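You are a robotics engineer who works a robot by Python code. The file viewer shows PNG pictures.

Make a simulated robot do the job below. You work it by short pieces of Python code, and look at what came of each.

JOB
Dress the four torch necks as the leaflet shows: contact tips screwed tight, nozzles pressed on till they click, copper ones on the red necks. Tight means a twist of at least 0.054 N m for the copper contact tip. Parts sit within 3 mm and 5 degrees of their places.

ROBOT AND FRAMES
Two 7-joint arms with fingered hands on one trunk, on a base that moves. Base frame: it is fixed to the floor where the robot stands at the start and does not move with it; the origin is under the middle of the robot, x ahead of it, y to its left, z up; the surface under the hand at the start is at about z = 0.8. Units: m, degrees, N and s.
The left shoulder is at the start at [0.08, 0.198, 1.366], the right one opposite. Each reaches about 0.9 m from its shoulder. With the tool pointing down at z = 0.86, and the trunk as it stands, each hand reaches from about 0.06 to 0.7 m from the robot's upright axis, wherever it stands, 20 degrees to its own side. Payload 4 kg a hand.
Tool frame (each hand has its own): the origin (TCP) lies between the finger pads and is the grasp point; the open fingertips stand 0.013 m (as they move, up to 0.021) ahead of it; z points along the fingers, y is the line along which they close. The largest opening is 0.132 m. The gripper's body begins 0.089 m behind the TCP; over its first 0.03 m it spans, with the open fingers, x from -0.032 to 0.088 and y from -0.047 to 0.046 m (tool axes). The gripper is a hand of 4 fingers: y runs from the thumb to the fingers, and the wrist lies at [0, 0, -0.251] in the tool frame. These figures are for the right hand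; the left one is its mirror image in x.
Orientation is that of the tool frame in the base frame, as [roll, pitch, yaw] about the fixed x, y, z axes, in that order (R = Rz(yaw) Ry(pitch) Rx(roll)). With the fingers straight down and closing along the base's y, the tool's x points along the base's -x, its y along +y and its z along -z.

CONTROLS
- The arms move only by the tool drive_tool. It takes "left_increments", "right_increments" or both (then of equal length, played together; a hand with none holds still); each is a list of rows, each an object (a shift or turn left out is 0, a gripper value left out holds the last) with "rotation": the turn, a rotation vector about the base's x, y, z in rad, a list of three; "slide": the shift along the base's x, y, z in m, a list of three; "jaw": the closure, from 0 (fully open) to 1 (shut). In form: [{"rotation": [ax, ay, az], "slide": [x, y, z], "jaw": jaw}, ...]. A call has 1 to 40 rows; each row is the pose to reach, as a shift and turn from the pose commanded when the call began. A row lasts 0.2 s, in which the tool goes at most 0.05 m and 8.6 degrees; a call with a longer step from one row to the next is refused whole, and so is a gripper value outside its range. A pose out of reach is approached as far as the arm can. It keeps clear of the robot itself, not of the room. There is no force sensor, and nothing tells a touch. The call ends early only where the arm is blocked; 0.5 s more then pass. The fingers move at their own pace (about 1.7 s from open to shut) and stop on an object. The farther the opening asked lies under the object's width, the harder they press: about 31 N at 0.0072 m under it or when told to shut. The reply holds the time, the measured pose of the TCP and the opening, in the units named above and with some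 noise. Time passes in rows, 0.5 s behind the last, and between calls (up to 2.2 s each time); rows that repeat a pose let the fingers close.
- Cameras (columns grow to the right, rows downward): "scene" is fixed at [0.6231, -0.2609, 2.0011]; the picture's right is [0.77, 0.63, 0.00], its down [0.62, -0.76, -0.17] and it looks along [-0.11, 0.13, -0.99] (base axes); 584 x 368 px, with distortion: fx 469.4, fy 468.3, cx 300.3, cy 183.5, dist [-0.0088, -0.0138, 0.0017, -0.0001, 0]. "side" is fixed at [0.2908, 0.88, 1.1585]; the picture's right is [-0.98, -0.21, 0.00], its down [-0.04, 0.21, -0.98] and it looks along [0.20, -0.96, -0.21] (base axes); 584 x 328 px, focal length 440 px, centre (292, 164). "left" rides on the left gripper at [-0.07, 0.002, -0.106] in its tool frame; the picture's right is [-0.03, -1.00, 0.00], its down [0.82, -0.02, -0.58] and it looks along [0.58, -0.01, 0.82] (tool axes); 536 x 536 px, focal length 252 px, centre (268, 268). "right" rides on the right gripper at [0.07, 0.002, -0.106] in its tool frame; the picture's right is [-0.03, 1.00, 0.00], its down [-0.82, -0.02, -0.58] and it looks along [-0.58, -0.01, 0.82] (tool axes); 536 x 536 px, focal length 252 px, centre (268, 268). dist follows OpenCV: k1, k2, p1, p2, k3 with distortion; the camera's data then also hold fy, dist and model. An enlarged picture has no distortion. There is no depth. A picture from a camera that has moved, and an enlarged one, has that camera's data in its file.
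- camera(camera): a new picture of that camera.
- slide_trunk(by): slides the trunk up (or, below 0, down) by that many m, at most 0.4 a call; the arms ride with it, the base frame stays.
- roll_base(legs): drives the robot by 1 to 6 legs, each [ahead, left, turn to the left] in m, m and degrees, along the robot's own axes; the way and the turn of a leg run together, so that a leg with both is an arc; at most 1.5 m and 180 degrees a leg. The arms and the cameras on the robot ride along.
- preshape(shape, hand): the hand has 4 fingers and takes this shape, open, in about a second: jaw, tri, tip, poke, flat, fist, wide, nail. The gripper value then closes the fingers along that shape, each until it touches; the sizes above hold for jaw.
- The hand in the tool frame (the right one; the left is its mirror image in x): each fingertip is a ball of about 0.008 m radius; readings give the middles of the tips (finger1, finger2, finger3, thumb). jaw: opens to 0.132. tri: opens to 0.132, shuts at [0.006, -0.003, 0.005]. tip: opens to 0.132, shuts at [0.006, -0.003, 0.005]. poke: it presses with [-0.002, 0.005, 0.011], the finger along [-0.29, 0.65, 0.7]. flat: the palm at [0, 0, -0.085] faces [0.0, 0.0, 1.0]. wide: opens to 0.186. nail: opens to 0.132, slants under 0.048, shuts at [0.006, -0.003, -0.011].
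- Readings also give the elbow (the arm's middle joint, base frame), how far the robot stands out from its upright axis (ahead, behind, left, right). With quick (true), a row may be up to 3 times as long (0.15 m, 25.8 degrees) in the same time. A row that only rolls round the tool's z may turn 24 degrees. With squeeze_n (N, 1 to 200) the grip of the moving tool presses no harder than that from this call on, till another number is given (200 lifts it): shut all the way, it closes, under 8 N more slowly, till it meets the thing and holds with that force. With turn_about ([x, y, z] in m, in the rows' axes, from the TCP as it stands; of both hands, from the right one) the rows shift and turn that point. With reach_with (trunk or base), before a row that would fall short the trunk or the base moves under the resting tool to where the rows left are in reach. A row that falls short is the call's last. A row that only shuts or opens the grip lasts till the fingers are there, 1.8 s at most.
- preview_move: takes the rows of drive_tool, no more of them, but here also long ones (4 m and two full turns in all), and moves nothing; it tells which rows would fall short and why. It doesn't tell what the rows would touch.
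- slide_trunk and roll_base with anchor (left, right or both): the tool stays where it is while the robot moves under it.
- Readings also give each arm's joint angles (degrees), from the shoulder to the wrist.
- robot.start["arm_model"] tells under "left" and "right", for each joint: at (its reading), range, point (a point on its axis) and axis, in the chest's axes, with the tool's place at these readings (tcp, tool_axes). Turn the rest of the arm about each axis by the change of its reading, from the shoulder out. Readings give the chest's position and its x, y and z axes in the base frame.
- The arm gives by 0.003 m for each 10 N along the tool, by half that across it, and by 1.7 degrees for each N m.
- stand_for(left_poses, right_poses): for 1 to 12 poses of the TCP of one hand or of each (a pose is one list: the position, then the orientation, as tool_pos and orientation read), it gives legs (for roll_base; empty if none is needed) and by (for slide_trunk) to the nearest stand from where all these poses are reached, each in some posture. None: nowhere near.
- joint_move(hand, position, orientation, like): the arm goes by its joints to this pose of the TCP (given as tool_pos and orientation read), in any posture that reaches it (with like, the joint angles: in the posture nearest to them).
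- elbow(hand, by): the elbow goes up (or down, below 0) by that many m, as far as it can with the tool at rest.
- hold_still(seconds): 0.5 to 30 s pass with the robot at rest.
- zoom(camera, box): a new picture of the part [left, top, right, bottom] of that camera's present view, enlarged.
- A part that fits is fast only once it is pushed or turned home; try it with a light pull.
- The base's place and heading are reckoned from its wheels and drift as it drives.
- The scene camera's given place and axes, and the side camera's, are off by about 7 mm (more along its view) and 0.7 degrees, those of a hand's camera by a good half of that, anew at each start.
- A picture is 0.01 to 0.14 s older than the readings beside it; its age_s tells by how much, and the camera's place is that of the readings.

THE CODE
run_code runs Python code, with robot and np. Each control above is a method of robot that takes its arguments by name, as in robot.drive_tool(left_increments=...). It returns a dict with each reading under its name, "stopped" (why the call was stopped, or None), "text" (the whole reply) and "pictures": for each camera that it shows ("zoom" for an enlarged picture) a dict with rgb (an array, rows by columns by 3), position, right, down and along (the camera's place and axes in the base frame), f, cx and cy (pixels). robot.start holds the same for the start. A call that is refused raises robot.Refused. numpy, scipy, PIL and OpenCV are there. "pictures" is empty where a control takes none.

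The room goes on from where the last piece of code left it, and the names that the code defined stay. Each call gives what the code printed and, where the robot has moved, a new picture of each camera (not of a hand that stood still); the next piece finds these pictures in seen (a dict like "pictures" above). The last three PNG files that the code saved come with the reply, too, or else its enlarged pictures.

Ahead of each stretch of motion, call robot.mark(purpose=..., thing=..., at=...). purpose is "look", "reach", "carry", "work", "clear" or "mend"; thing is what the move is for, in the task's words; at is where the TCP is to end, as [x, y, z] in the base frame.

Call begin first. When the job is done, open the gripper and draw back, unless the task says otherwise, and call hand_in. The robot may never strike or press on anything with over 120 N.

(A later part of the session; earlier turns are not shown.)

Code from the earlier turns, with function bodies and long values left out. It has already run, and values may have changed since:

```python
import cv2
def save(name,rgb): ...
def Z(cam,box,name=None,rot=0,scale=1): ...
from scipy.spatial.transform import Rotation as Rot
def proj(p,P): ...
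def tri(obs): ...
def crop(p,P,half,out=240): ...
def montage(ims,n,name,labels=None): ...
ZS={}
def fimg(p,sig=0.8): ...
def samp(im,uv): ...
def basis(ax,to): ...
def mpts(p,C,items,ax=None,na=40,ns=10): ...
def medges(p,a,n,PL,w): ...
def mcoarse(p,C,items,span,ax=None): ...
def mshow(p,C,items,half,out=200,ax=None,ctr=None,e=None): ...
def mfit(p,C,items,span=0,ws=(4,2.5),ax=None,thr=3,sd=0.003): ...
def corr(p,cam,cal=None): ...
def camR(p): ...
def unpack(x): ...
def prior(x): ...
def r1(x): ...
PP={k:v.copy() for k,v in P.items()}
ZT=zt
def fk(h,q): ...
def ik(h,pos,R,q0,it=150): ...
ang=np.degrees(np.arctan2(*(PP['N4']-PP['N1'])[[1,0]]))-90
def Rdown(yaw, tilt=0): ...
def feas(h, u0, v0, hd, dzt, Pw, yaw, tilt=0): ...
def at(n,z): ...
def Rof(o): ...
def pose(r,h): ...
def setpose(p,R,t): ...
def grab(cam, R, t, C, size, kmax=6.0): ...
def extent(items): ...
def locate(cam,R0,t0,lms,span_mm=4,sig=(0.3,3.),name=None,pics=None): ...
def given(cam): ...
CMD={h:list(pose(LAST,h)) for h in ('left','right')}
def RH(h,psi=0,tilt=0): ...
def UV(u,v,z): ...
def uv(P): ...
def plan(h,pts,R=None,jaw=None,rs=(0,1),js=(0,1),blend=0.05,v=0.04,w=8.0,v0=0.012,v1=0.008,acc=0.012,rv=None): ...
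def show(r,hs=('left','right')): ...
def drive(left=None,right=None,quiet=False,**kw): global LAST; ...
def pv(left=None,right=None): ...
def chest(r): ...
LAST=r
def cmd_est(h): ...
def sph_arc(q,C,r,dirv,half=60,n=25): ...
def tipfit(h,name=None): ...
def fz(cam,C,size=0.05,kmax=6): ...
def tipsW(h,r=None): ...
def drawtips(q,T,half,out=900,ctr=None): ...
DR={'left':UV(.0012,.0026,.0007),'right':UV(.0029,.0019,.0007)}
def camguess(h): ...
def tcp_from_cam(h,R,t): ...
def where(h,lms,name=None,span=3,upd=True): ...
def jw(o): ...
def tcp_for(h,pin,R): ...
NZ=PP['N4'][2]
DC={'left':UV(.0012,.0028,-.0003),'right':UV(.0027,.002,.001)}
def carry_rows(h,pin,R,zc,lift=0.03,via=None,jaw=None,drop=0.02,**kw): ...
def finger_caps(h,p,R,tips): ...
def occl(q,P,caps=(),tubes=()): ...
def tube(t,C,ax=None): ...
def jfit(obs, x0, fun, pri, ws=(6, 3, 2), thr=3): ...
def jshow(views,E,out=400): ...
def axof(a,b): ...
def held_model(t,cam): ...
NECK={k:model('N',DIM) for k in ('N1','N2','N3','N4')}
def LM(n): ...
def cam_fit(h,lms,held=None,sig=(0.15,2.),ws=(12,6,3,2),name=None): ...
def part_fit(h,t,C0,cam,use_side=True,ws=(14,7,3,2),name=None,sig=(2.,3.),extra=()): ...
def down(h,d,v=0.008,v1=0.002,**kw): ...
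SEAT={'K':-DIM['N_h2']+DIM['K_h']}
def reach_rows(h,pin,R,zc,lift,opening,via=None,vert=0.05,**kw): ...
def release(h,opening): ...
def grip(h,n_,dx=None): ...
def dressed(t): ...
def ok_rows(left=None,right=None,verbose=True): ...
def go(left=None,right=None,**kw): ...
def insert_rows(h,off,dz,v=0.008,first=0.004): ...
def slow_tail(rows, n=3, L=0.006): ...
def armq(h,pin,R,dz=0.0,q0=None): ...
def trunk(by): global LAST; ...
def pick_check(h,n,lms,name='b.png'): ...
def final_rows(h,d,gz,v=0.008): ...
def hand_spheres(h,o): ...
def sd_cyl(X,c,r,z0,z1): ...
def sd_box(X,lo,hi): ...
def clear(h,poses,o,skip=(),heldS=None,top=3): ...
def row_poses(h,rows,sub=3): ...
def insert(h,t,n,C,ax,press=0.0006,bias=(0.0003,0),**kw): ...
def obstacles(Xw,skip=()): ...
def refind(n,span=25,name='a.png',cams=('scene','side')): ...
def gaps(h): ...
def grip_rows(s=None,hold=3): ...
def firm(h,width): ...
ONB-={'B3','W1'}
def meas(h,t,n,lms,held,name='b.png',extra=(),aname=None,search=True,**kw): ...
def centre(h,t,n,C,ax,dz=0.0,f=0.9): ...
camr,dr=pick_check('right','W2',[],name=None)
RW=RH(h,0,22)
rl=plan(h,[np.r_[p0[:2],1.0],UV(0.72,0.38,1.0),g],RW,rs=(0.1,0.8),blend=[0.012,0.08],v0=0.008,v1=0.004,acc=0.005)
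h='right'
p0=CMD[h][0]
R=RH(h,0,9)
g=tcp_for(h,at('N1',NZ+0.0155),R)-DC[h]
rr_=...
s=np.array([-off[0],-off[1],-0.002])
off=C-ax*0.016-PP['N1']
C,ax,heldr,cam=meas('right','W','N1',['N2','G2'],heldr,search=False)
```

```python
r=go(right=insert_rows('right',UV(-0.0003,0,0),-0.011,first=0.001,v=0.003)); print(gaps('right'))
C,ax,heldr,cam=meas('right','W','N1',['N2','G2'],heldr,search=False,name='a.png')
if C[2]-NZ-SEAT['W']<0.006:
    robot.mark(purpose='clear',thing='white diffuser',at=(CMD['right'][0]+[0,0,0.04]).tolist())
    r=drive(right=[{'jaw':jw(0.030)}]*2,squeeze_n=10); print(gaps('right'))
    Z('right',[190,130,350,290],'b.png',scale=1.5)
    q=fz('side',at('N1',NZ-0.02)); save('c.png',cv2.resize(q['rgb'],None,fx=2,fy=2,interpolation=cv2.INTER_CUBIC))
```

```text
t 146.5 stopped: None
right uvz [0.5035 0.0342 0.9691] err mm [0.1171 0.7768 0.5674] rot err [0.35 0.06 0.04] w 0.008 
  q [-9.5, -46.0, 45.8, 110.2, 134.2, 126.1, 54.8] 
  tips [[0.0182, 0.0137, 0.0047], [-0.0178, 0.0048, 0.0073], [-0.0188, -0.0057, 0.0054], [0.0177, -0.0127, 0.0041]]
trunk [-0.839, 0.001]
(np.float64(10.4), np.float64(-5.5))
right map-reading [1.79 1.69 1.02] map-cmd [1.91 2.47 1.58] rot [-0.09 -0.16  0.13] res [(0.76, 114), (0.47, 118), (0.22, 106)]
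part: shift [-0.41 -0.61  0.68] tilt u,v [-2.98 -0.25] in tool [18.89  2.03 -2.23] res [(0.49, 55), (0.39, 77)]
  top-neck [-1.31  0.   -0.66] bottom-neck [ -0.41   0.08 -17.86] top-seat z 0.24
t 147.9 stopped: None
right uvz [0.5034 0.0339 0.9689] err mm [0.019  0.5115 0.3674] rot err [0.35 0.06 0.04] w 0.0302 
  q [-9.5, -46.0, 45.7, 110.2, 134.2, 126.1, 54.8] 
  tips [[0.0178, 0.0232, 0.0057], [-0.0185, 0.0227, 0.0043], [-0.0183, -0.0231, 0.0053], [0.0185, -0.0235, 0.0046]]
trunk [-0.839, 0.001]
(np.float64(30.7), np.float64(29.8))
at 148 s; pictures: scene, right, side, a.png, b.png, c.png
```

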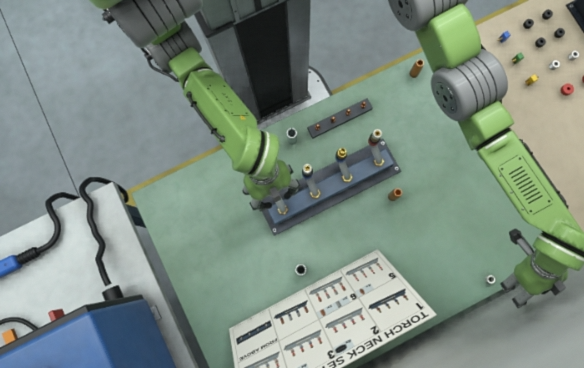

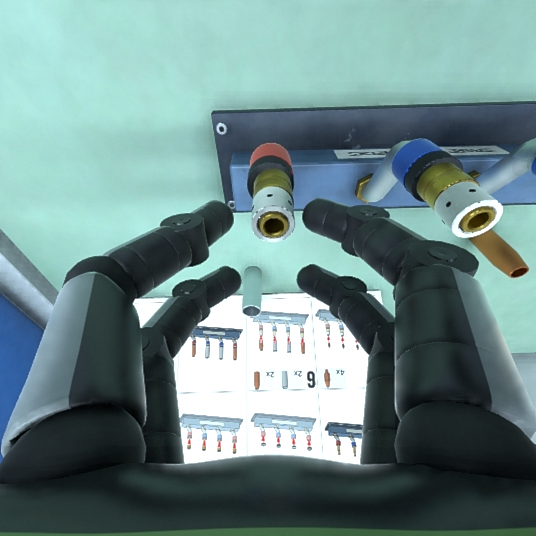

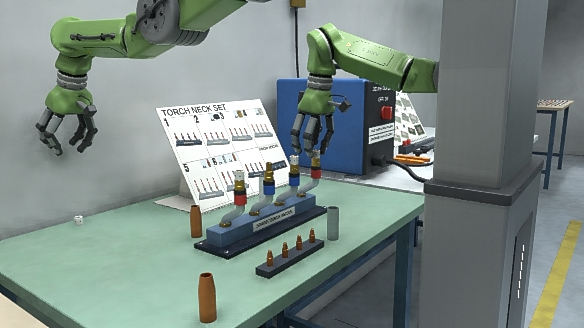

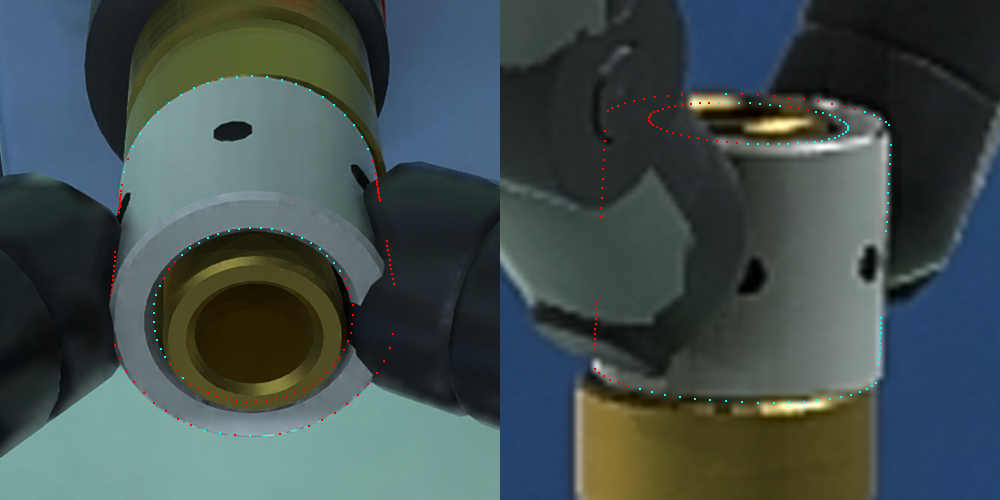

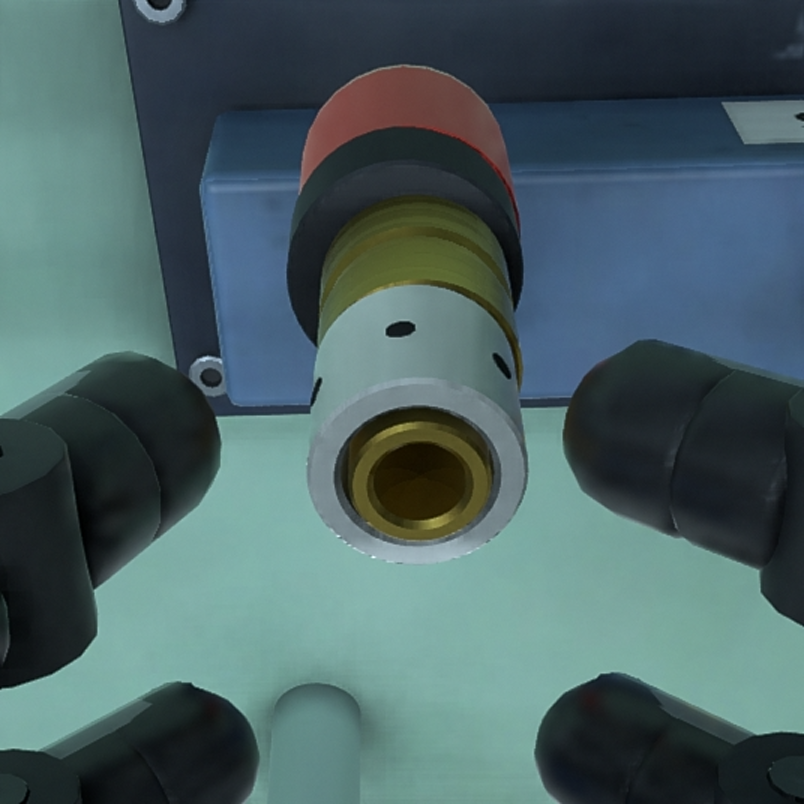

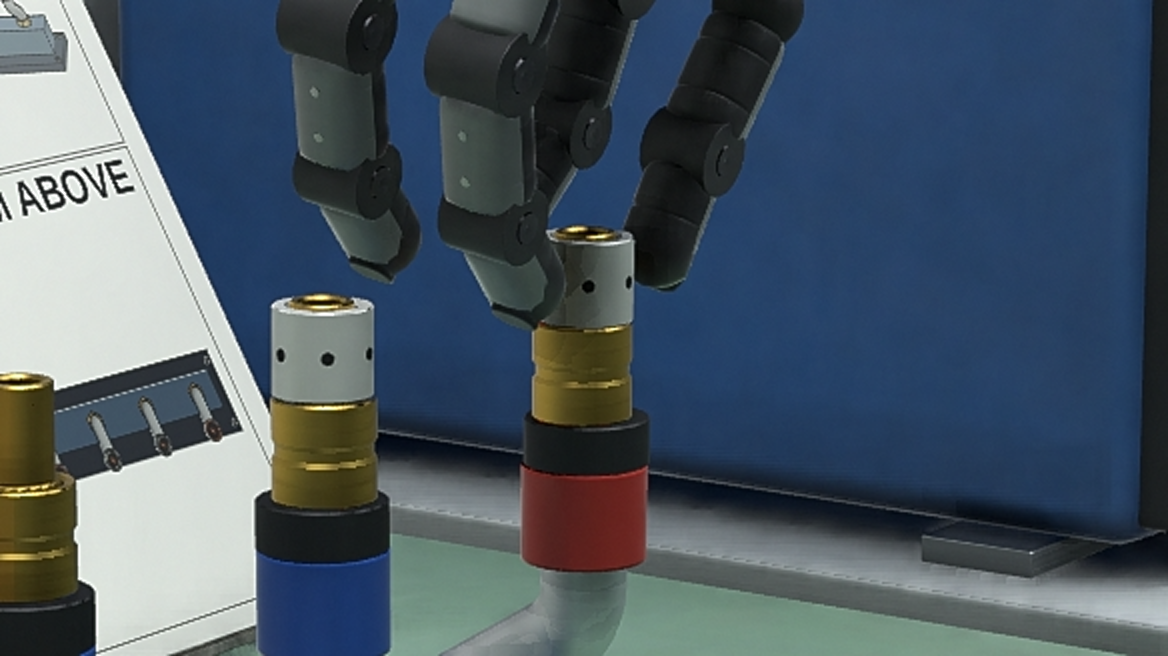

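```python
NECK['N1']=dressed('W')
def hexpts(C,af,yaw,z): 
    a=np.radians(yaw+30+60*np.arange(6))+np.radians(ang); return C+np.c_[np.cos(a),np.sin(a),0*a]*af/np.sqrt(3)+[0,0,z]
def mark_pts(q,ctr,half,out,sets):
    im=crop(q,ctr,half,out).copy(); u,v=proj(q,ctr)[0]; s=2*half/out
    for P,col in sets:
        for a in proj(q,P): cv2.circle(im,(int(round((a[0]-.5-(u-half))/s)),int(round((a[1]-.5-(v-half))/s))),1,col,-1)
    return im
def hexlines(C,af,yaw,z,n=8):
    V=hexpts(C,af,yaw,z); return np.vstack([V[i]+np.outer(np.linspace(0,1,n),V[(i+1)%6]-V[i]) for i in range(6)])
ims=[]
for k in ('T1','T2','T3'):
    q=corr(ZS['left',k],'left'); best=[]
    im=fimg(q)
    for af in np.arange(0.0095,0.0125,0.00025):
        for z in np.arange(-0.016,-0.011,0.0005):
            for yaw in np.arange(-30,30,1.5):
                best.append((samp(im,proj(q,hexlines(PP[k],af,yaw,z,6)))[:,0].mean(),af,z,yaw))
    b=max(best); print(k,b); ims.append(mark_pts(q,PP[k]-[0,0,.012],110,400,[(hexlines(PP[k],b[1],b[3],b[2]),(0,255,0))]))
montage(ims,3,'a.png')
q=corr(ZS['side','T4'],'side'); C=PP['T4']
save('b.png',mark_pts(q,C-[0,0,.016],80,960,[(np.array([C-[0,0,z*1e-3] for z in range(0,36,2)]),(0,255,0)),(np.array([C-[0,0,z*1e-3] for z in (10,20,30)]),(255,0,0)),(hexlines(C,b[1],b[3],b[2]),(0,255,255)),(hexlines(C,b[1],b[3],-0.0295),(0,255,255))]))
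p=robot.zoom(camera='side',box=[185,150,240,181])['pictures']['zoom']; save('c.png',cv2.resize(p['rgb'],None,fx=2,fy=2,interpolation=cv2.INTER_CUBIC))
```

```text
T1 (np.float32(177.4272), np.float64(0.01), np.float64(-0.012999999999999998), np.float64(-30.0))
T2 (np.float32(173.92212), np.float64(0.00975), np.float64(-0.013499999999999998), np.float64(-30.0))
T3 (np.float32(169.94812), np.float64(0.01), np.float64(-0.012499999999999997), np.float64(-30.0))
at 148 s; pictures: a.png, b.png, c.png
```

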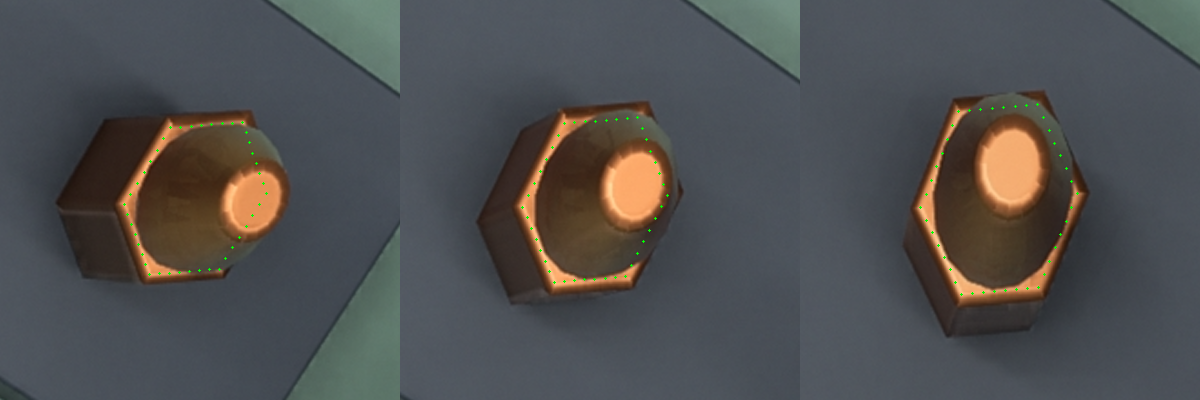

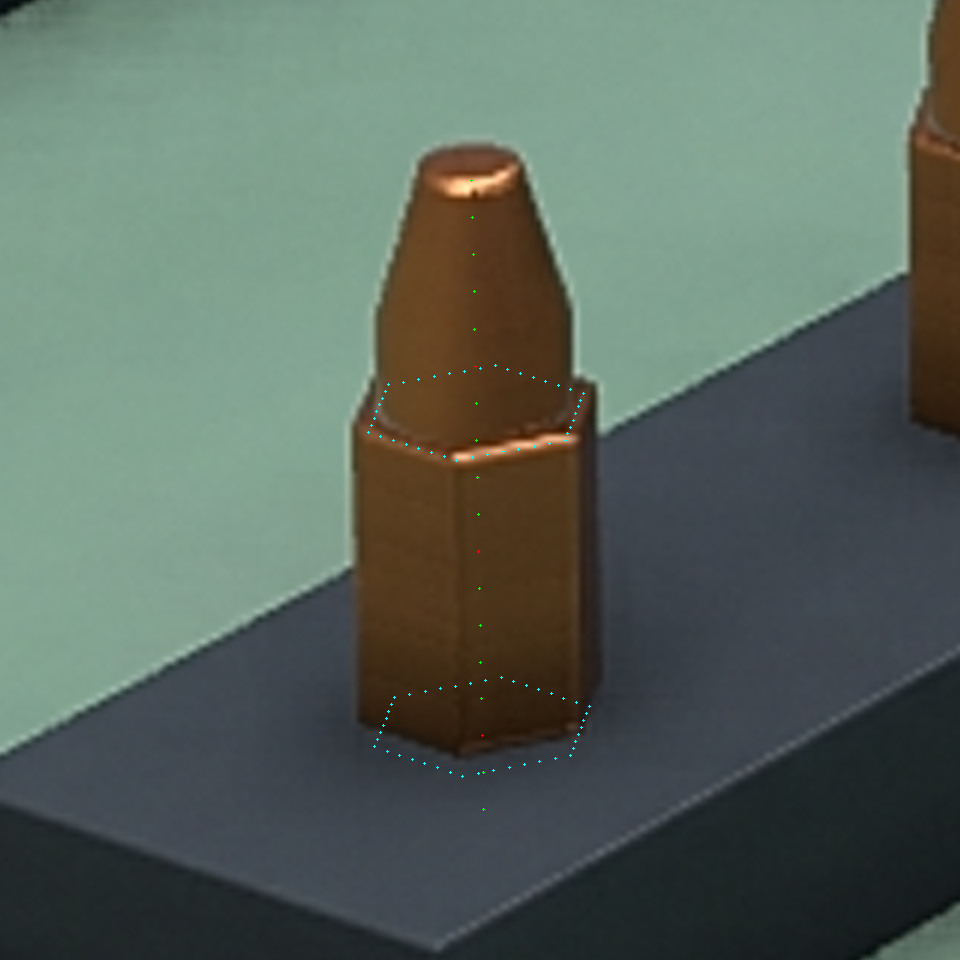

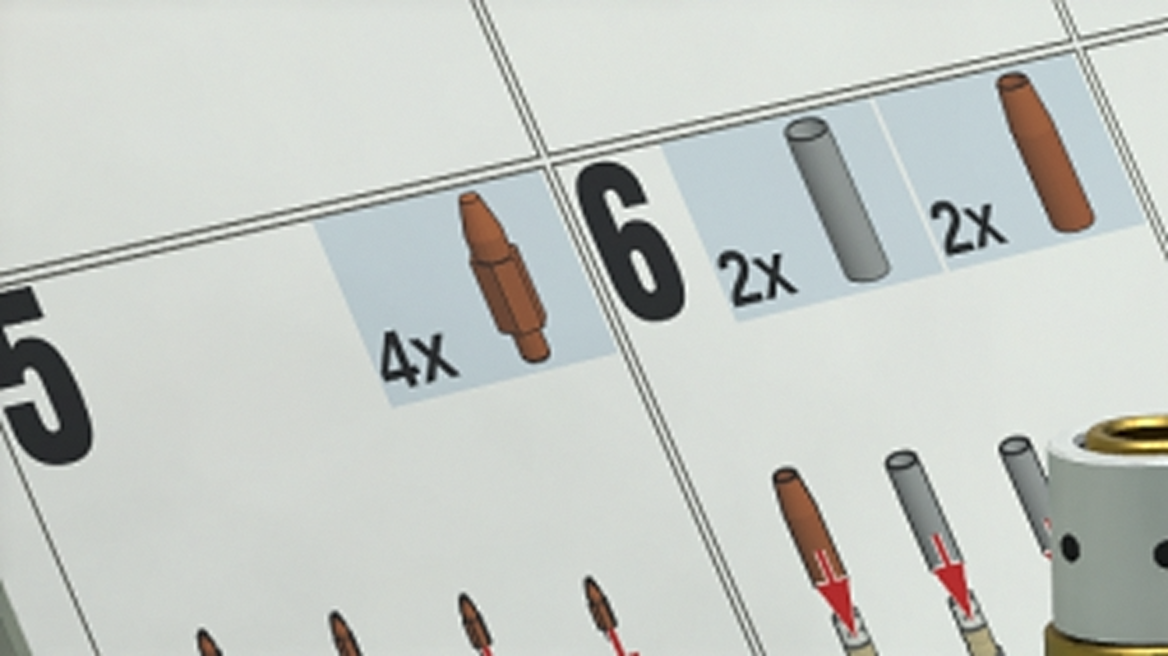

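```python
for k in ('T1','T2','T3','T4'): PP[k][2]=0.8446
def plan2(h,pts,psi,tilt,jaw=None,**kw):
    # psi=(from,to), tilt=(from,to) in degrees; turns of any size
    tot=np.radians(np.hypot(psi[1]-psi[0],tilt[1]-tilt[0])); R0=CMD[h][1]; fix=RH(h,psi[0],tilt[0]).T@R0
    rows=plan(h,pts,None,jaw,rv=np.array([0,0,tot+1e-9]),**kw); prev=np.zeros(3)
    for x in rows:
        f=x['rotation'][2]/(tot+1e-9); R=RH(h,psi[0]+(psi[1]-psi[0])*f,tilt[0]+(tilt[1]-tilt[0])*f)@Rot.from_rotvec(Rot.from_matrix(fix).as_rotvec()*(1-f)).as_matrix()
        rv=Rot.from_matrix(R@R0.T).as_rotvec(); a=np.linalg.norm(rv)
        if a>1e-6: rv=min([rv,rv*(1-2*np.pi/a),rv*(1+2*np.pi/a)],key=lambda c:np.linalg.norm(c-prev))
        prev=rv; x['rotation']=rv.tolist()
    return rows
h='right'; TZ=0.8248
for psi in (210,225,240,255,270,285):
    R=RH(h,psi,0); print(psi,clear(h,[(tcp_for(h,at('T1',z),R),R) for z in (TZ,0.84,0.86,0.88,0.92)],[0.024,0.0],skip=['T1','rack']),armq(h,at('T1',TZ),R,dz=-0.147,q0=[-60,-30,30,90,140,110,-120])[1].round(0))
p0=CMD[h][0]; R=RH(h,240,0); g=tcp_for(h,at('T1',1.003),R)-DC[h]
rr_=plan2(h,[np.r_[p0[:2],1.008],g],(0,240),(9,0),jaw=jw(0.026),rs=(0.12,1),js=(0.2,1),blend=0.012,v0=0.008,v1=0.004,acc=0.005,w=8.4)
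print(len(rr_),ok_rows(right=rr_),clear(h,row_poses(h,rr_),0.03))
```

```text
210 [('G1', -10, 0), ('T2', 6, 0), ('N3', 36, 0)] [ -62.  -47.   55.  102.  124.  143. -114.]
225 [('G1', -6, 0), ('T2', 15, 0), ('N3', 49, 0)] [ -61.  -49.   58.  100.  125.  141. -128.]
240 [('G1', 5, 0), ('T2', 22, 0), ('N3', 47, 2)] [ -60.  -51.   60.   99.  127.  139. -143.]
255 [('G1', 13, 0), ('T2', 28, 0), ('N3', 39, 2)] [ -59.  -52.   63.   97.  128.  137. -158.]
270 [('G1', 15, 0), ('T2', 31, 0), ('N3', 36, 2)] [ -58.  -55.   67.   94.  130.  135. -172.]
285 [('G1', 8, 0), ('T2', 28, 0), ('N3', 33, 2)] [-57. -29.  28. 119. 106. 164. 148.]
32 True [('N1', 3, 0), ('N2', 27, 51), ('N3', 63, 68)]
at 148 s; pictures: scene, side
```

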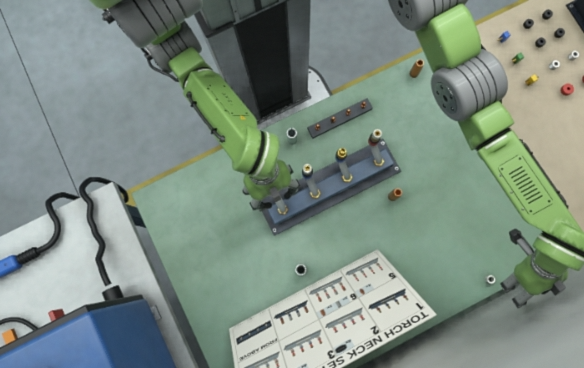

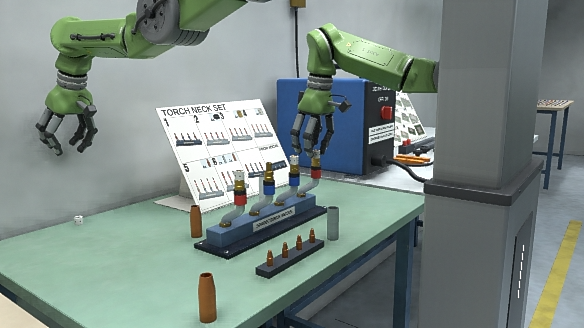

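```python
h='right'; p0=CMD[h][0]; R=RH(h,251,0); DC[h]=UV(.002,.002,.001); g=tcp_for(h,at('T1',1.008),R)-DC[h]
rr_=plan2(h,[np.r_[p0[:2],1.008],g],(0,251),(9,0),jaw=jw(0.026),rs=(0.10,1),js=(0.2,1),blend=0.012,v0=0.008,v1=0.004,acc=0.005,w=8.4)
print(len(rr_),clear(h,row_poses(h,rr_),0.03))
robot.mark(purpose='reach',thing='contact tip',at=tcp_for(h,at('T1',TZ),R).tolist())
r=go(right=rr_); print(r['right_elbow'],r['left_elbow'])
robot.mark(purpose='reach',thing='white diffuser',at=tcp_for('left',at('W4',0.813),RW).tolist())
r=trunk(-0.147)
def model(t,D,cam=None,_m=model):
    if t=='T': return [('c',.0024,-.0003,110,250,0),('s',.0026,-.0008,.005,-.0085,0),('s',.005,-.009,.005,-.0125,0),('c',.005,-.0135,-70,70,0)]
    return _m(t,D)
caml,dl=pick_check('left','W4',[],name='a.png')
camr,dr=pick_check('right','T1',['T2','T3','G1'],name='b.png')
```

```text
33 [('N1', 2, 0), ('N2', 28, 52), ('N3', 65, 69)]
t 155.0 stopped: None
right uvz [0.369  0.1956 1.0118] err mm [-0.2537 -1.1387 -0.2   ] rot err [-0.14 -0.14  0.2 ] w 0.0241 
  q [-59.7, -63.3, 78.5, 93.5, 126.4, 139.1, -154.8] 
  tips [[0.0179, 0.0209, 0.0047], [-0.0178, 0.0199, 0.0063], [-0.018, -0.0207, 0.0046], [0.0176, -0.0211, 0.0065]]
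trunk [-0.839, 0.001]
[0.1706, -0.1466, 1.2035] [0.6517, 0.1475, 1.2515]
left cmd shift [-0.7316 -0.1843  0.5587]
right cmd shift [ 0.9322 -1.3658 -0.3917]
t 157.2 stopped: None
left uvz [0.932  0.4204 0.8464] err mm [0.5345 0.4877 0.4625] rot err [0.13 0.05 0.04] w 0.0332 
  q [2.7, 45.3, 11.8, 35.3, 156.9, 83.5, 63.0] 
  tips [[-0.0182, 0.0254, 0.0051], [0.0177, 0.0248, 0.0064], [0.0182, -0.0249, 0.0047], [-0.0179, -0.0262, 0.0052]]
right uvz [0.3685 0.1949 0.8642] err mm [-1.7456 -0.4706 -0.4083] rot err [-0.07 -0.07  0.1 ] w 0.0241 
  q [-59.7, -62.5, 77.4, 94.0, 126.1, 139.6, -155.0] 
  tips [[0.0179, 0.0209, 0.0047], [-0.0178, 0.0199, 0.0063], [-0.018, -0.0207, 0.0046], [0.0176, -0.0211, 0.0065]]
trunk [-0.692, 0.148]
left map-reading [ 3.16  4.15 -0.24] map-cmd [3.7  4.64 0.22] rot [0.05 0.03 0.03] res [(0.65, 144)]
pinch - part foot (mm) [ 0.3368  1.6695 33.4065]
right map-reading [1.88 2.86 2.07] map-cmd [0.13 2.39 1.66] rot [ 0.09  0.12 -0.01] res [(1.12, 70), (1.45, 56), None, (0.42, 115)]
pinch - part foot (mm) [-0.9691 -0.96   59.8888]
at 157 s; pictures: scene, right, left, side, a.png, b.png
```

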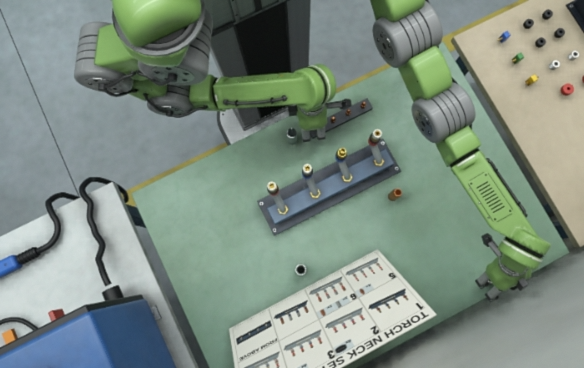

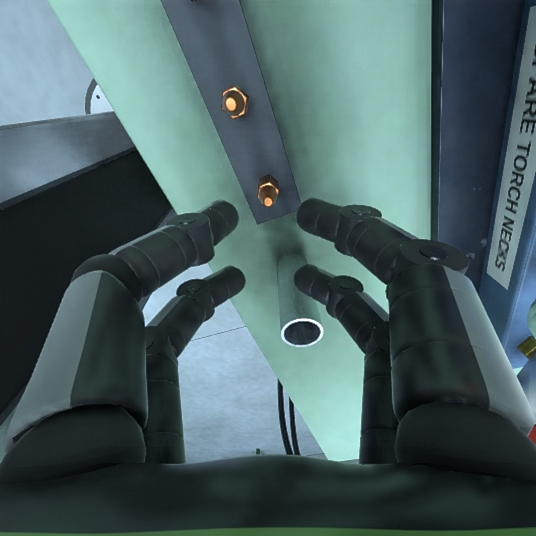

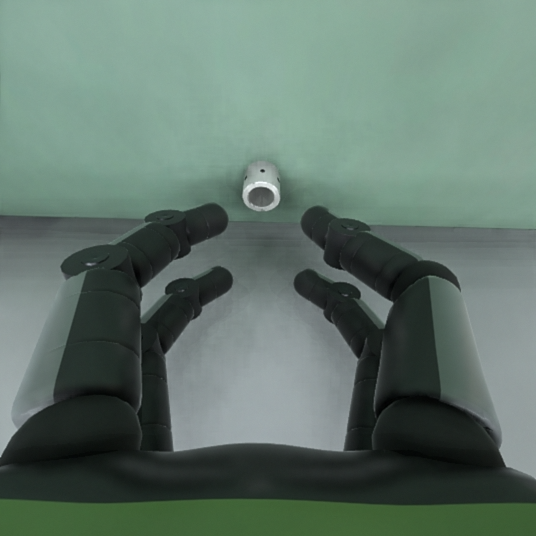

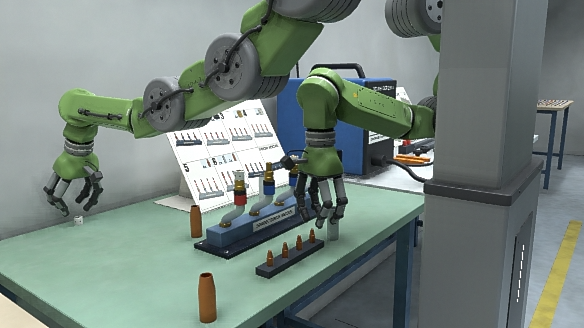

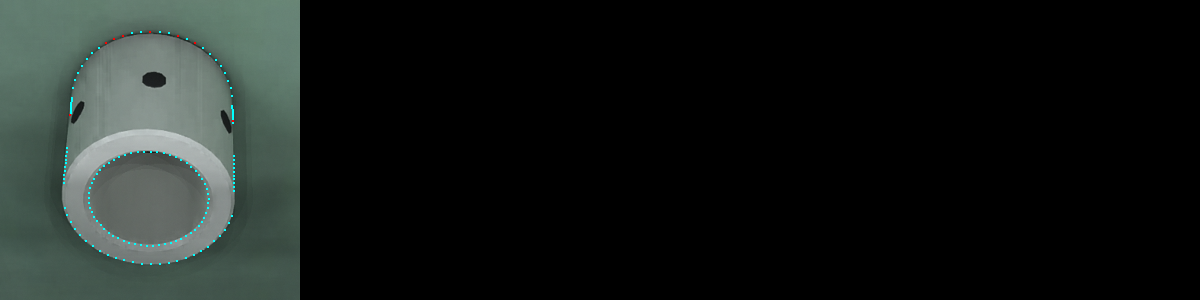

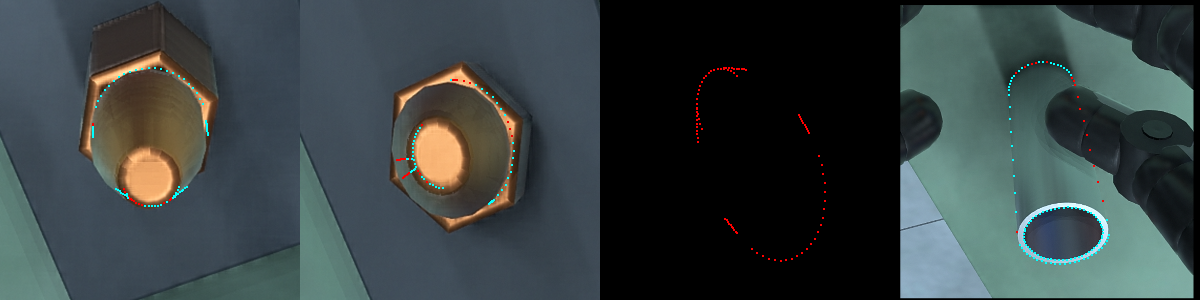

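```python
_m2=model
def model(t,D,cam=None):
    if t=='T': return [('c',.0022,0,0,360,-1),('c',.0051,-.0135,-75,75,1)]
    return _m2(t,D)
camr,dr=pick_check('right','T1',['T2','G1'],name='b.png')
r=go(left=final_rows('left',dl,0.0115),right=final_rows('right',dr,TZ-ZT))
caml,dl=pick_check('left','W4',[],name=None)
camr,dr=pick_check('right','T1',['T2','G1'],name=None)
Z('right',[190,150,350,310],'c.png',scale=1.4)
q=fz('side',at('T1',0.83)); save('a.png',cv2.resize(q['rgb'],None,fx=2,fy=2,interpolation=cv2.INTER_CUBIC))
```

```text
right map-reading [2.15 2.96 2.22] map-cmd [0.4  2.49 1.81] rot [ 0.13 -0.04  0.17] res [(1.27, 68), (0.75, 84), (0.41, 116)]
pinch - part foot (mm) [-0.6322 -0.8778 60.05  ]
t 159.0 stopped: None
left uvz [0.9319 0.4192 0.8229] err mm [ 0.744   0.9979 -1.131 ] rot err [0.13 0.05 0.04] w 0.0332 
  q [2.5, 47.3, 8.1, 32.9, 158.7, 78.4, 65.0] 
  tips [[-0.0182, 0.0254, 0.0051], [0.0177, 0.0248, 0.0064], [0.0182, -0.0249, 0.0047], [-0.0179, -0.0262, 0.0052]]
right uvz [0.3711 0.1962 0.8261] err mm [ 0.2152 -0.0458 -1.8464] rot err [-0.14 -0.    0.1 ] w 0.0241 
  q [-59.6, -57.7, 69.1, 93.5, 131.3, 132.2, -149.9] 
  tips [[0.0179, 0.0209, 0.0047], [-0.0178, 0.0199, 0.0063], [-0.018, -0.0207, 0.0046], [0.0176, -0.0211, 0.0065]]
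trunk [-0.692, 0.148]
left map-reading [ 3.01  3.21 -0.13] map-cmd [ 3.75  4.21 -1.26] rot [0.09 0.01 0.02] res [(0.32, 116)]
pinch - part foot (mm) [ 0.0437 -0.4298 10.026 ]
right map-reading [4.44 1.65 2.84] map-cmd [4.66 1.61 0.99] rot [-0.01  0.01  0.01] res [(0.97, 10), (0.88, 21), (1.44, 17)]
pinch - part foot (mm) [ 4.2013 -0.8847 22.4925]
at 159 s; pictures: scene, right, left, side, b.png, c.png, a.png
```

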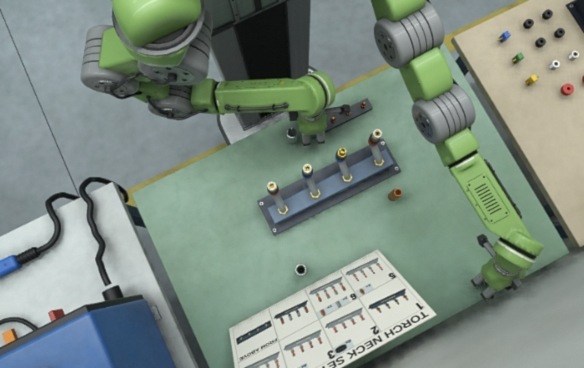

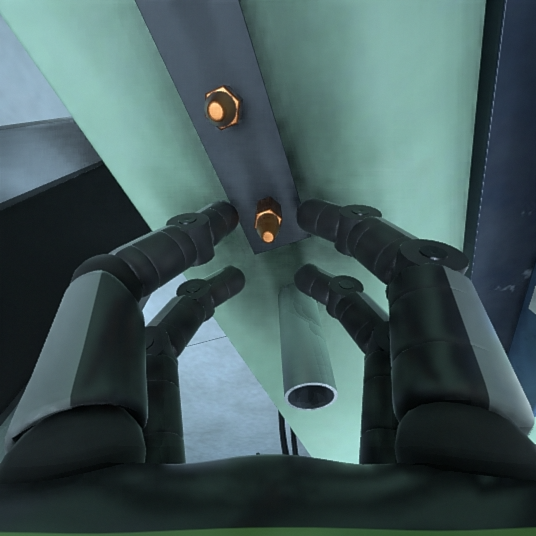

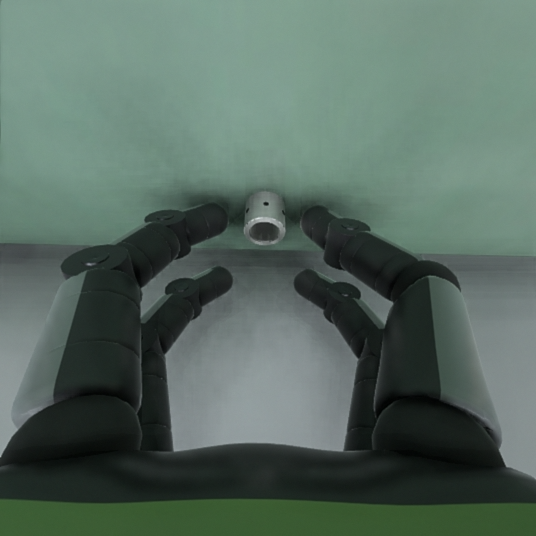

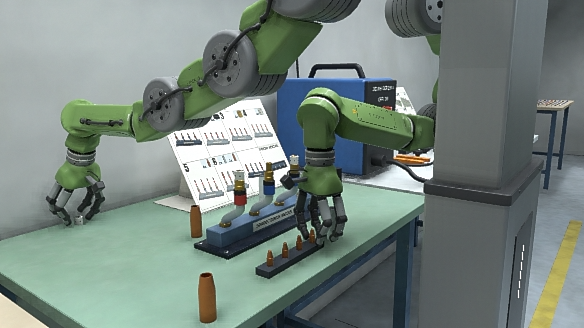

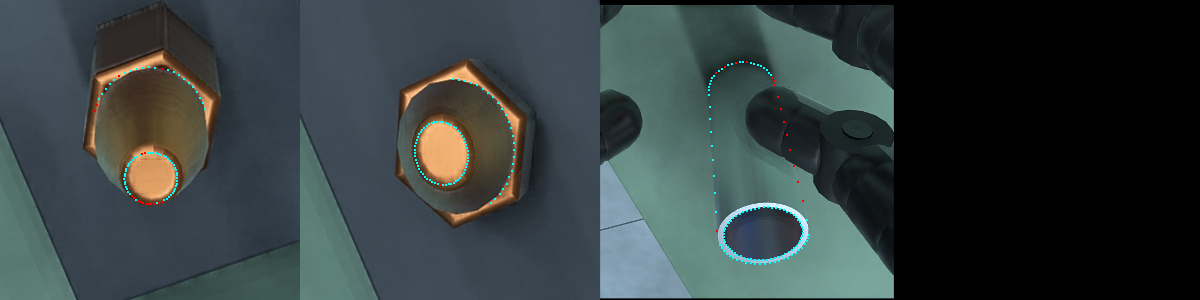

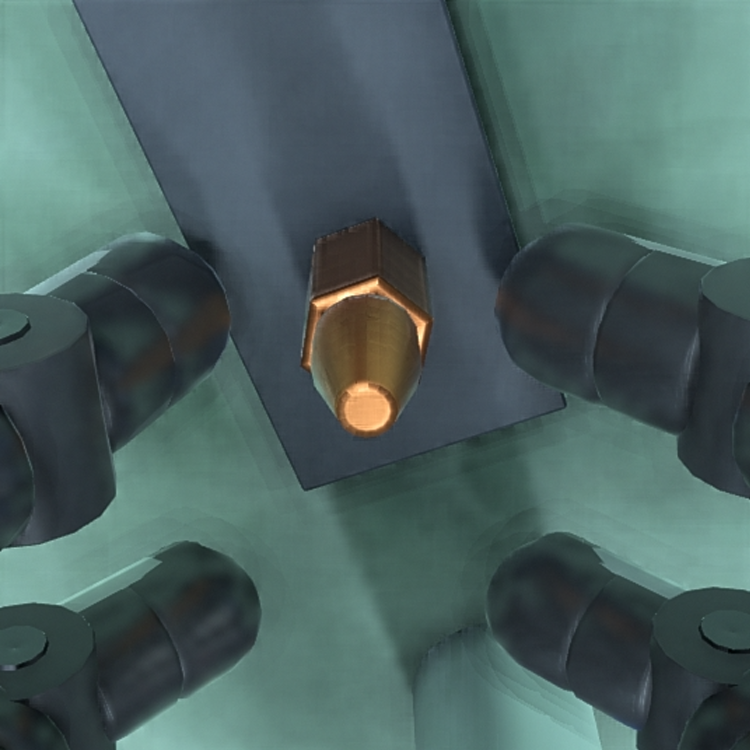

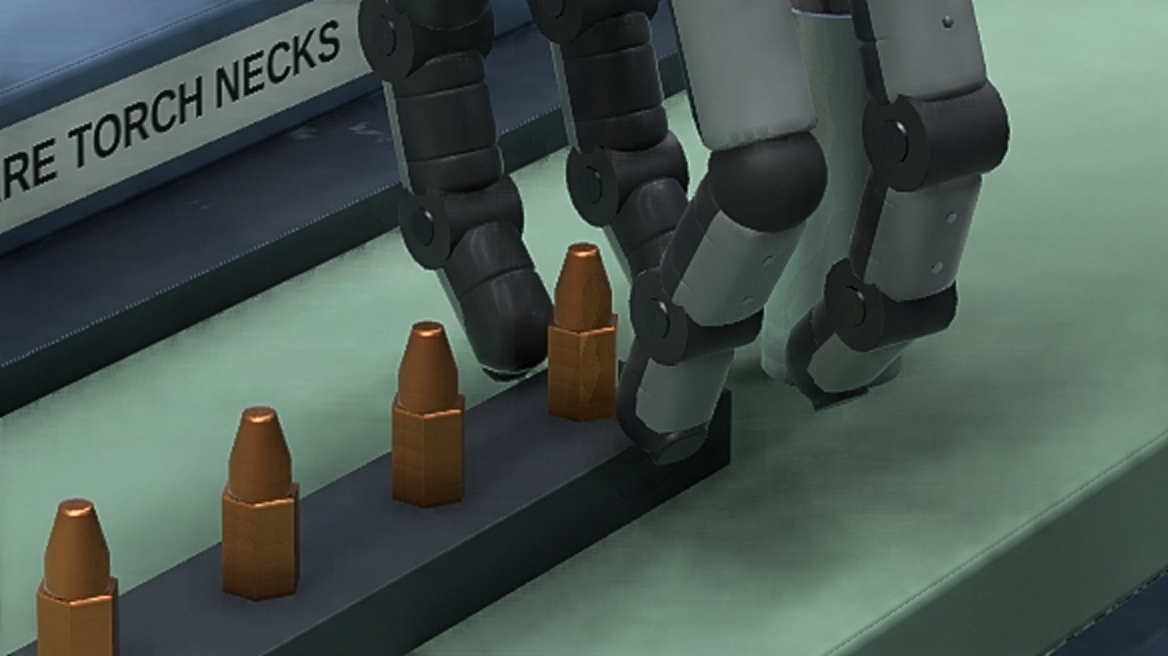

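```python
def cam_fit(h,lms,held=None,sig=(0.15,2.),ws=(12,6,3,2),name=None,coarse_mm=4):
    R0,t0=camguess(h); L=[LM(n) if isinstance(n,str) else n for n in lms]; ps=[]
    for C,it in L:
        zc,ex=extent(it); ps.append(grab(h,R0,t0,C+[0,0,zc],ex+0.02))
    cp=lambda x:(R0@Rot.from_rotvec(np.radians(x[:3])).as_matrix(), t0+x[3:]/1e3)
    def oc(x):
        p,R=tcp_from_cam(h,*cp(x)); tb=[] if held is None else [tube(held[0],p+R@held[1])]
        return finger_caps(h,p,R,LAST[h+'_fingertips']),tb
    fun=lambda x:[(setpose(p,*cp(x)),C,it,None) for p,(C,it) in zip(ps,L)]
    # coarse: score a 3D grid of camera shifts on all visible model points
    x0=np.zeros(6); pre=[]
    for q,C,it,_ in fun(x0):
        a,n,PL,ID,P=mpts(q,C,it,na=20,ns=5); H,W=q['rgb'].shape[:2]; ok=~occl(q,P,*oc(x0))&(a[:,0]>5)&(a[:,0]<W-5)&(a[:,1]>5)&(a[:,1]<H-5)&((P-t0)@R0[:,2]>0.01)
        if ok.sum()>4: pre.append((q,P[ok],n[ok],PL[ok]))
    best=np.zeros(3)
    for sp,st,sg in ((coarse_mm,0.5,3.0),(0.6,0.2,1.2)):
        g=np.arange(-sp,sp+1e-6,st); G=np.array(np.meshgrid(g,g,g)).reshape(3,-1).T+best; sc=-0.02*(G**2).sum(1)
        for q,P,n,PL in pre:
            a=proj(q,(P[None]-G[:,None]/1e3).reshape(-1,3)).reshape(len(G),-1,2); im=fimg(q,sg)
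            d=samp(im,a+sg*n)-samp(im,a-sg*n); s=np.where(PL==0,np.linalg.norm(d,axis=2)/1.732,d.mean(2)*PL); sc+=(np.sign(s)*np.sqrt(np.minimum(np.abs(s),50))).sum(1)
        best=G[np.argmax(sc)]
    x0[3:]=best
    x,res,E=jfit([oc]*len(L),x0,fun,lambda x:np.r_[x[:3]/sig[0],x[3:]/sig[1]],(6,3,2))
    R,t=cp(x); p,Rt=tcp_from_cam(h,R,t)
    print(h,'map-reading',(uv(p-pose(LAST,h)[0])*1e3).round(2),'map-cmd',(uv(p-CMD[h][0])*1e3).round(2),'rot',x[:3].round(2),'res',res)
    if name: montage(jshow(fun(x),E,300),4,name)
    return p,Rt,R,t
DR['right']=UV(.002,.0022,.0012)
camr,dr=pick_check('right','T1',['T2','G1'],name='a.png')
```

```text
right map-reading [-0.08  1.97  2.85] map-cmd [0.13 1.92 1.  ] rot [ 0.23 -0.08  0.14] res [(1.2, 71), (0.62, 82), (0.5, 111)]
pinch - part foot (mm) [-0.2732 -0.5661 22.5735]
at 159 s; pictures: a.png
```

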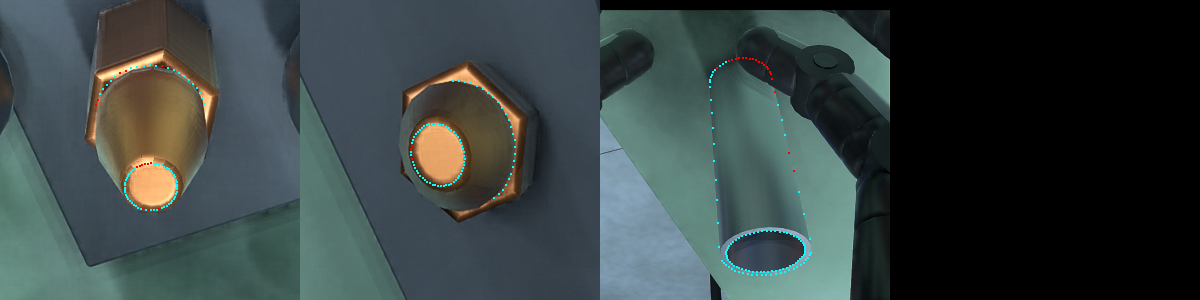

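```python
s=UV(0.3,0.5,1.3)/1e3
r=drive(left=[{'slide':[0,0,0.0003]}]+grip_rows([0,0,0.0006]),right=[{'slide':(s*0.5).tolist()}]+grip_rows(s),squeeze_n=8)
print(gaps('left'),gaps('right'))
Z('right',[190,150,350,310],'b.png',scale=1.2); Z('left',[185,150,345,310],'c.png',scale=1.2)
```

```text
t 161.5 stopped: None
left uvz [0.9318 0.4193 0.8229] err mm [ 0.7022  1.0888 -1.731 ] rot err [0.13 0.05 0.04] w 0.0097 
  q [2.5, 47.3, 8.1, 32.9, 158.7, 78.4, 65.0] 
  tips [[-0.0189, 0.0147, 0.005], [0.0183, 0.0053, 0.0038], [0.018, -0.0067, 0.0048], [-0.018, -0.0149, 0.0051]]
right uvz [0.3707 0.1962 0.8291] err mm [-0.441  -0.4894 -0.1464] rot err [-0.14 -0.    0.1 ] w 0.0035 
  q [-59.5, -57.7, 69.5, 93.2, 131.1, 132.6, -150.3] 
  tips [[0.018, 0.0124, 0.0053], [-0.0176, 0.0061, 0.004], [-0.0177, -0.0058, 0.0046], [0.0191, -0.0116, 0.005]]
trunk [-0.692, 0.148]
(np.float64(13.6), np.float64(-4.0)) (np.float64(8.0), np.float64(-4.1))
at 161 s; pictures: scene, right, left, side, b.png, c.png
```

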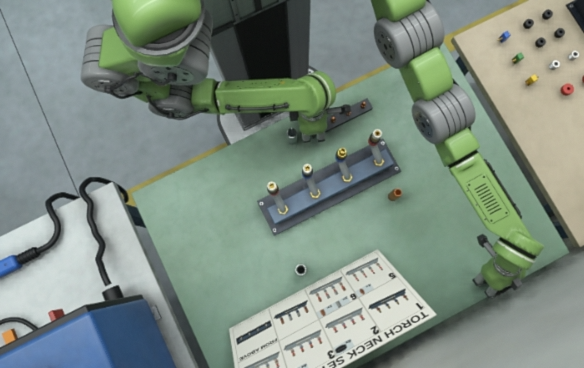

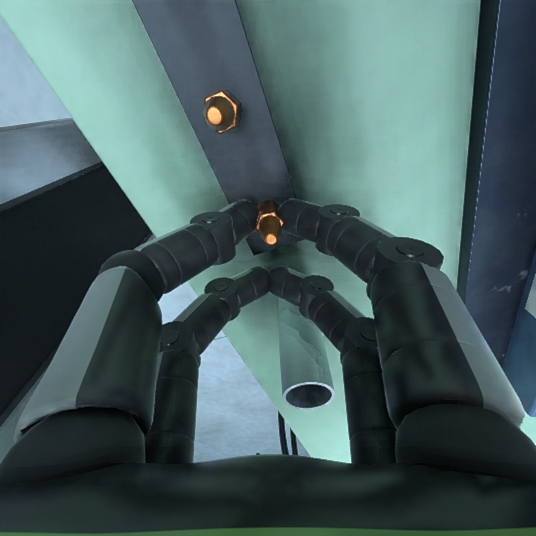

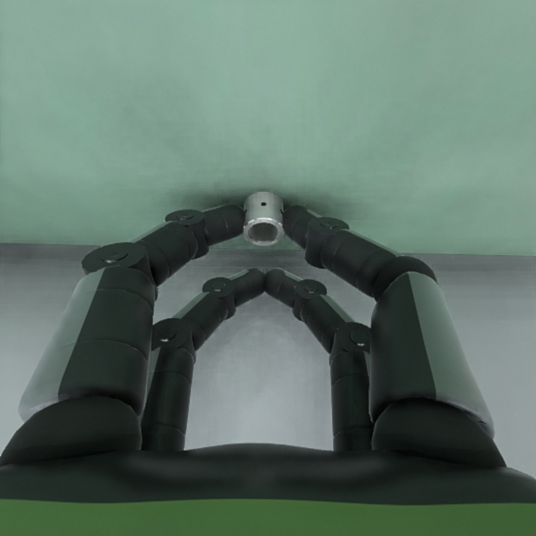

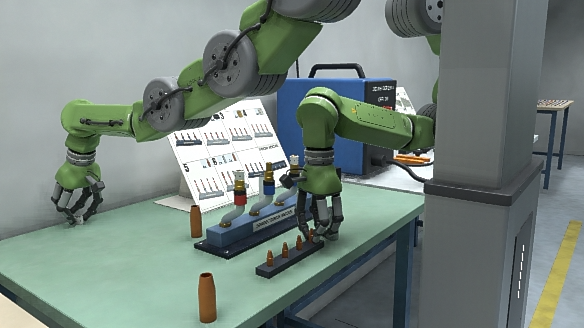

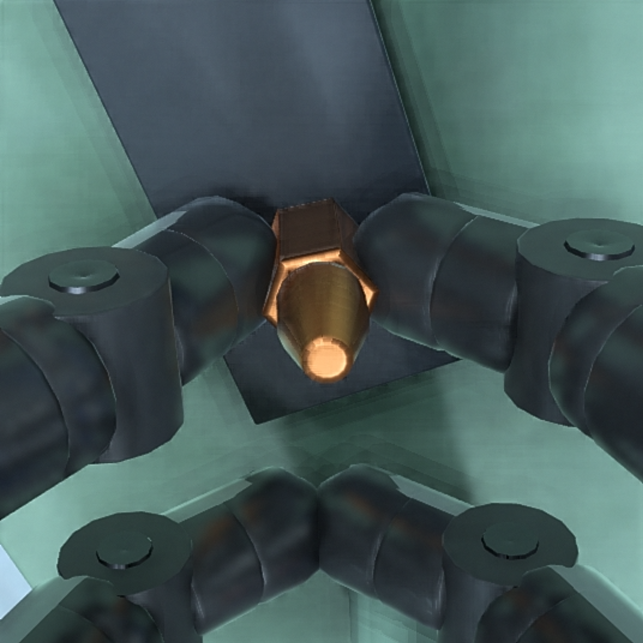

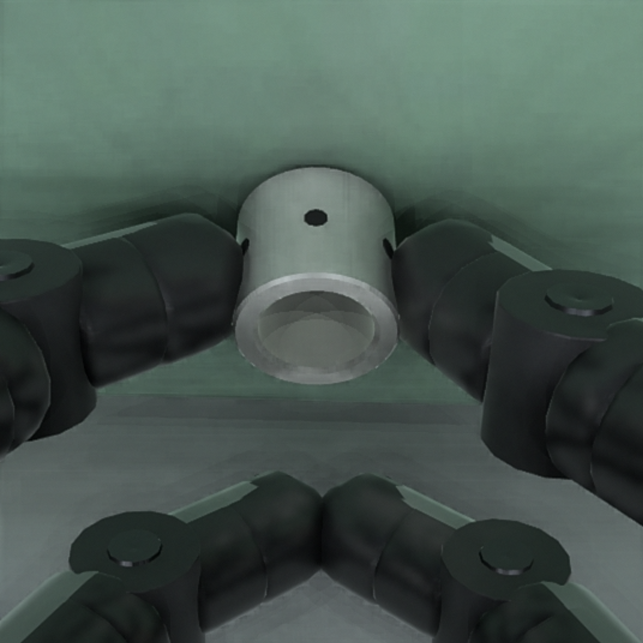

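```python
ONB-={'W4','T1'}
robot.mark(purpose='carry',thing='white diffuser',at=tcp_for('left',at('N3',NZ-0.008),RW).tolist())
r=trunk(0.145); print(gaps('left'),gaps('right'))
h='right'; p0=CMD[h][0]; R=RH(h,205,0); DC[h]=UV(.0008,.002,.001); g=tcp_for(h,at('N1',NZ+0.025),R)-DC[h]
rr_=slow_tail(plan2(h,[np.r_[(p0*0.8+g*0.2)[:2],1.012],np.r_[g[:2],1.012],g],(251,205),(0,0),rs=(0.1,0.9),blend=[0.02,0.01],v0=0.006,v1=0.002,acc=0.005),n=1)
HT=np.array([[0.018,0,0.018,0.005]])
print(len(rr_),clear(h,row_poses(h,rr_),0.01,heldS=HT))
h='left'; p0=CMD[h][0]; DC[h]=UV(.0014,.002,.001); g=tcp_for(h,at('N3',NZ+0.0145),RW)-DC[h]
rl=slow_tail(plan(h,[UV(0.70,0.34,1.01),np.r_[g[:2],1.008],g],blend=[0.1,0.012],v0=0.006,v1=0.002,acc=0.005))
print(len(rl),clear(h,row_poses(h,rl),0.016,heldS=np.array([[-0.018,0,0.005,0.010]])))
r=go(left=rl,right=rr_); print(gaps('left'),gaps('right'))
heldl=np.array([-0.018,0,0.005])+RW.T@[0,0,0.007]
C,ax,heldl,cam=meas('left','W','N3',['N2','N4'],heldl)
```

```text
left cmd shift [ 0.0085  0.4795 -0.8478]
right cmd shift [ 0.335  -0.1257 -0.3547]
t 163.7 stopped: None
left uvz [0.9312 0.4175 0.9687] err mm [ 0.0976 -1.2058 -0.0832] rot err [0.13 0.05 0.04] w 0.0097 
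  q [2.5, 46.8, 9.4, 31.7, 158.9, 78.0, 65.2] 
  tips [[-0.0189, 0.0147, 0.005], [0.0183, 0.0053, 0.0038], [0.0186, -0.0057, 0.0035], [-0.018, -0.0149, 0.0051]]
right uvz [0.3728 0.1977 0.9747] err mm [1.3282 1.0442 0.8083] rot err [-0.14 -0.    0.1 ] w 0.0034 
  q [-59.5, -57.9, 69.8, 93.0, 131.1, 132.5, -150.2] 
  tips [[0.018, 0.0124, 0.0053], [-0.0176, 0.0061, 0.004], [-0.0177, -0.0058, 0.0046], [0.0191, -0.0116, 0.005]]
trunk [-0.837, 0.003]
(np.float64(13.6), np.float64(-5.0)) (np.float64(8.0), np.float64(-4.1))
14 [('N1', 7, 41), ('N2', 39, 21), ('N3', 63, 0)]
22 [('N3', 4, 65), ('wall', 33, 0), ('N4', 48, 44)]
t 168.8 stopped: None
left uvz [0.5008 0.2146 0.9964] err mm [-0.0499 -1.6779  1.4429] rot err [0.13 0.05 0.04] w 0.0097 
  q [-48.6, -39.0, 43.8, 110.3, 120.0, 124.2, 90.1] 
  tips [[-0.0189, 0.0147, 0.005], [0.0183, 0.0053, 0.0038], [0.0186, -0.0057, 0.0035], [-0.018, -0.0149, 0.0051]]
right uvz [0.4712 0.0265 0.999 ] err mm [ 0.7769 -1.8424 -0.0783] rot err [ 0.1 -0.1 -0. ] w 0.0034 
  q [-8.0, -61.8, 72.8, 97.3, 127.2, 138.5, -159.9] 
  tips [[0.018, 0.0124, 0.0053], [-0.0176, 0.0061, 0.004], [-0.0177, -0.0058, 0.0046], [0.0191, -0.0116, 0.005]]
trunk [-0.837, 0.003]
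(np.float64(13.6), np.float64(-5.0)) (np.float64(8.0), np.float64(-4.1))
left map-reading [ 1.68  2.93 -0.28] map-cmd [1.63 1.25 1.16] rot [-0.07  0.02  0.06] res [(1.0, 61), (0.44, 113), (0.23, 115)]
part: shift [0.01 0.12 0.09] tilt u,v [0.75 0.96] in tool [-15.12  -0.17  -1.48] res [(0.24, 80), (0.49, 75)]
  top-neck [ 0.47 -0.57 21.76] bottom-neck [ 0.25 -0.86  4.54] top-seat z 22.66
at 169 s; pictures: scene, right, left, side, b.png
```

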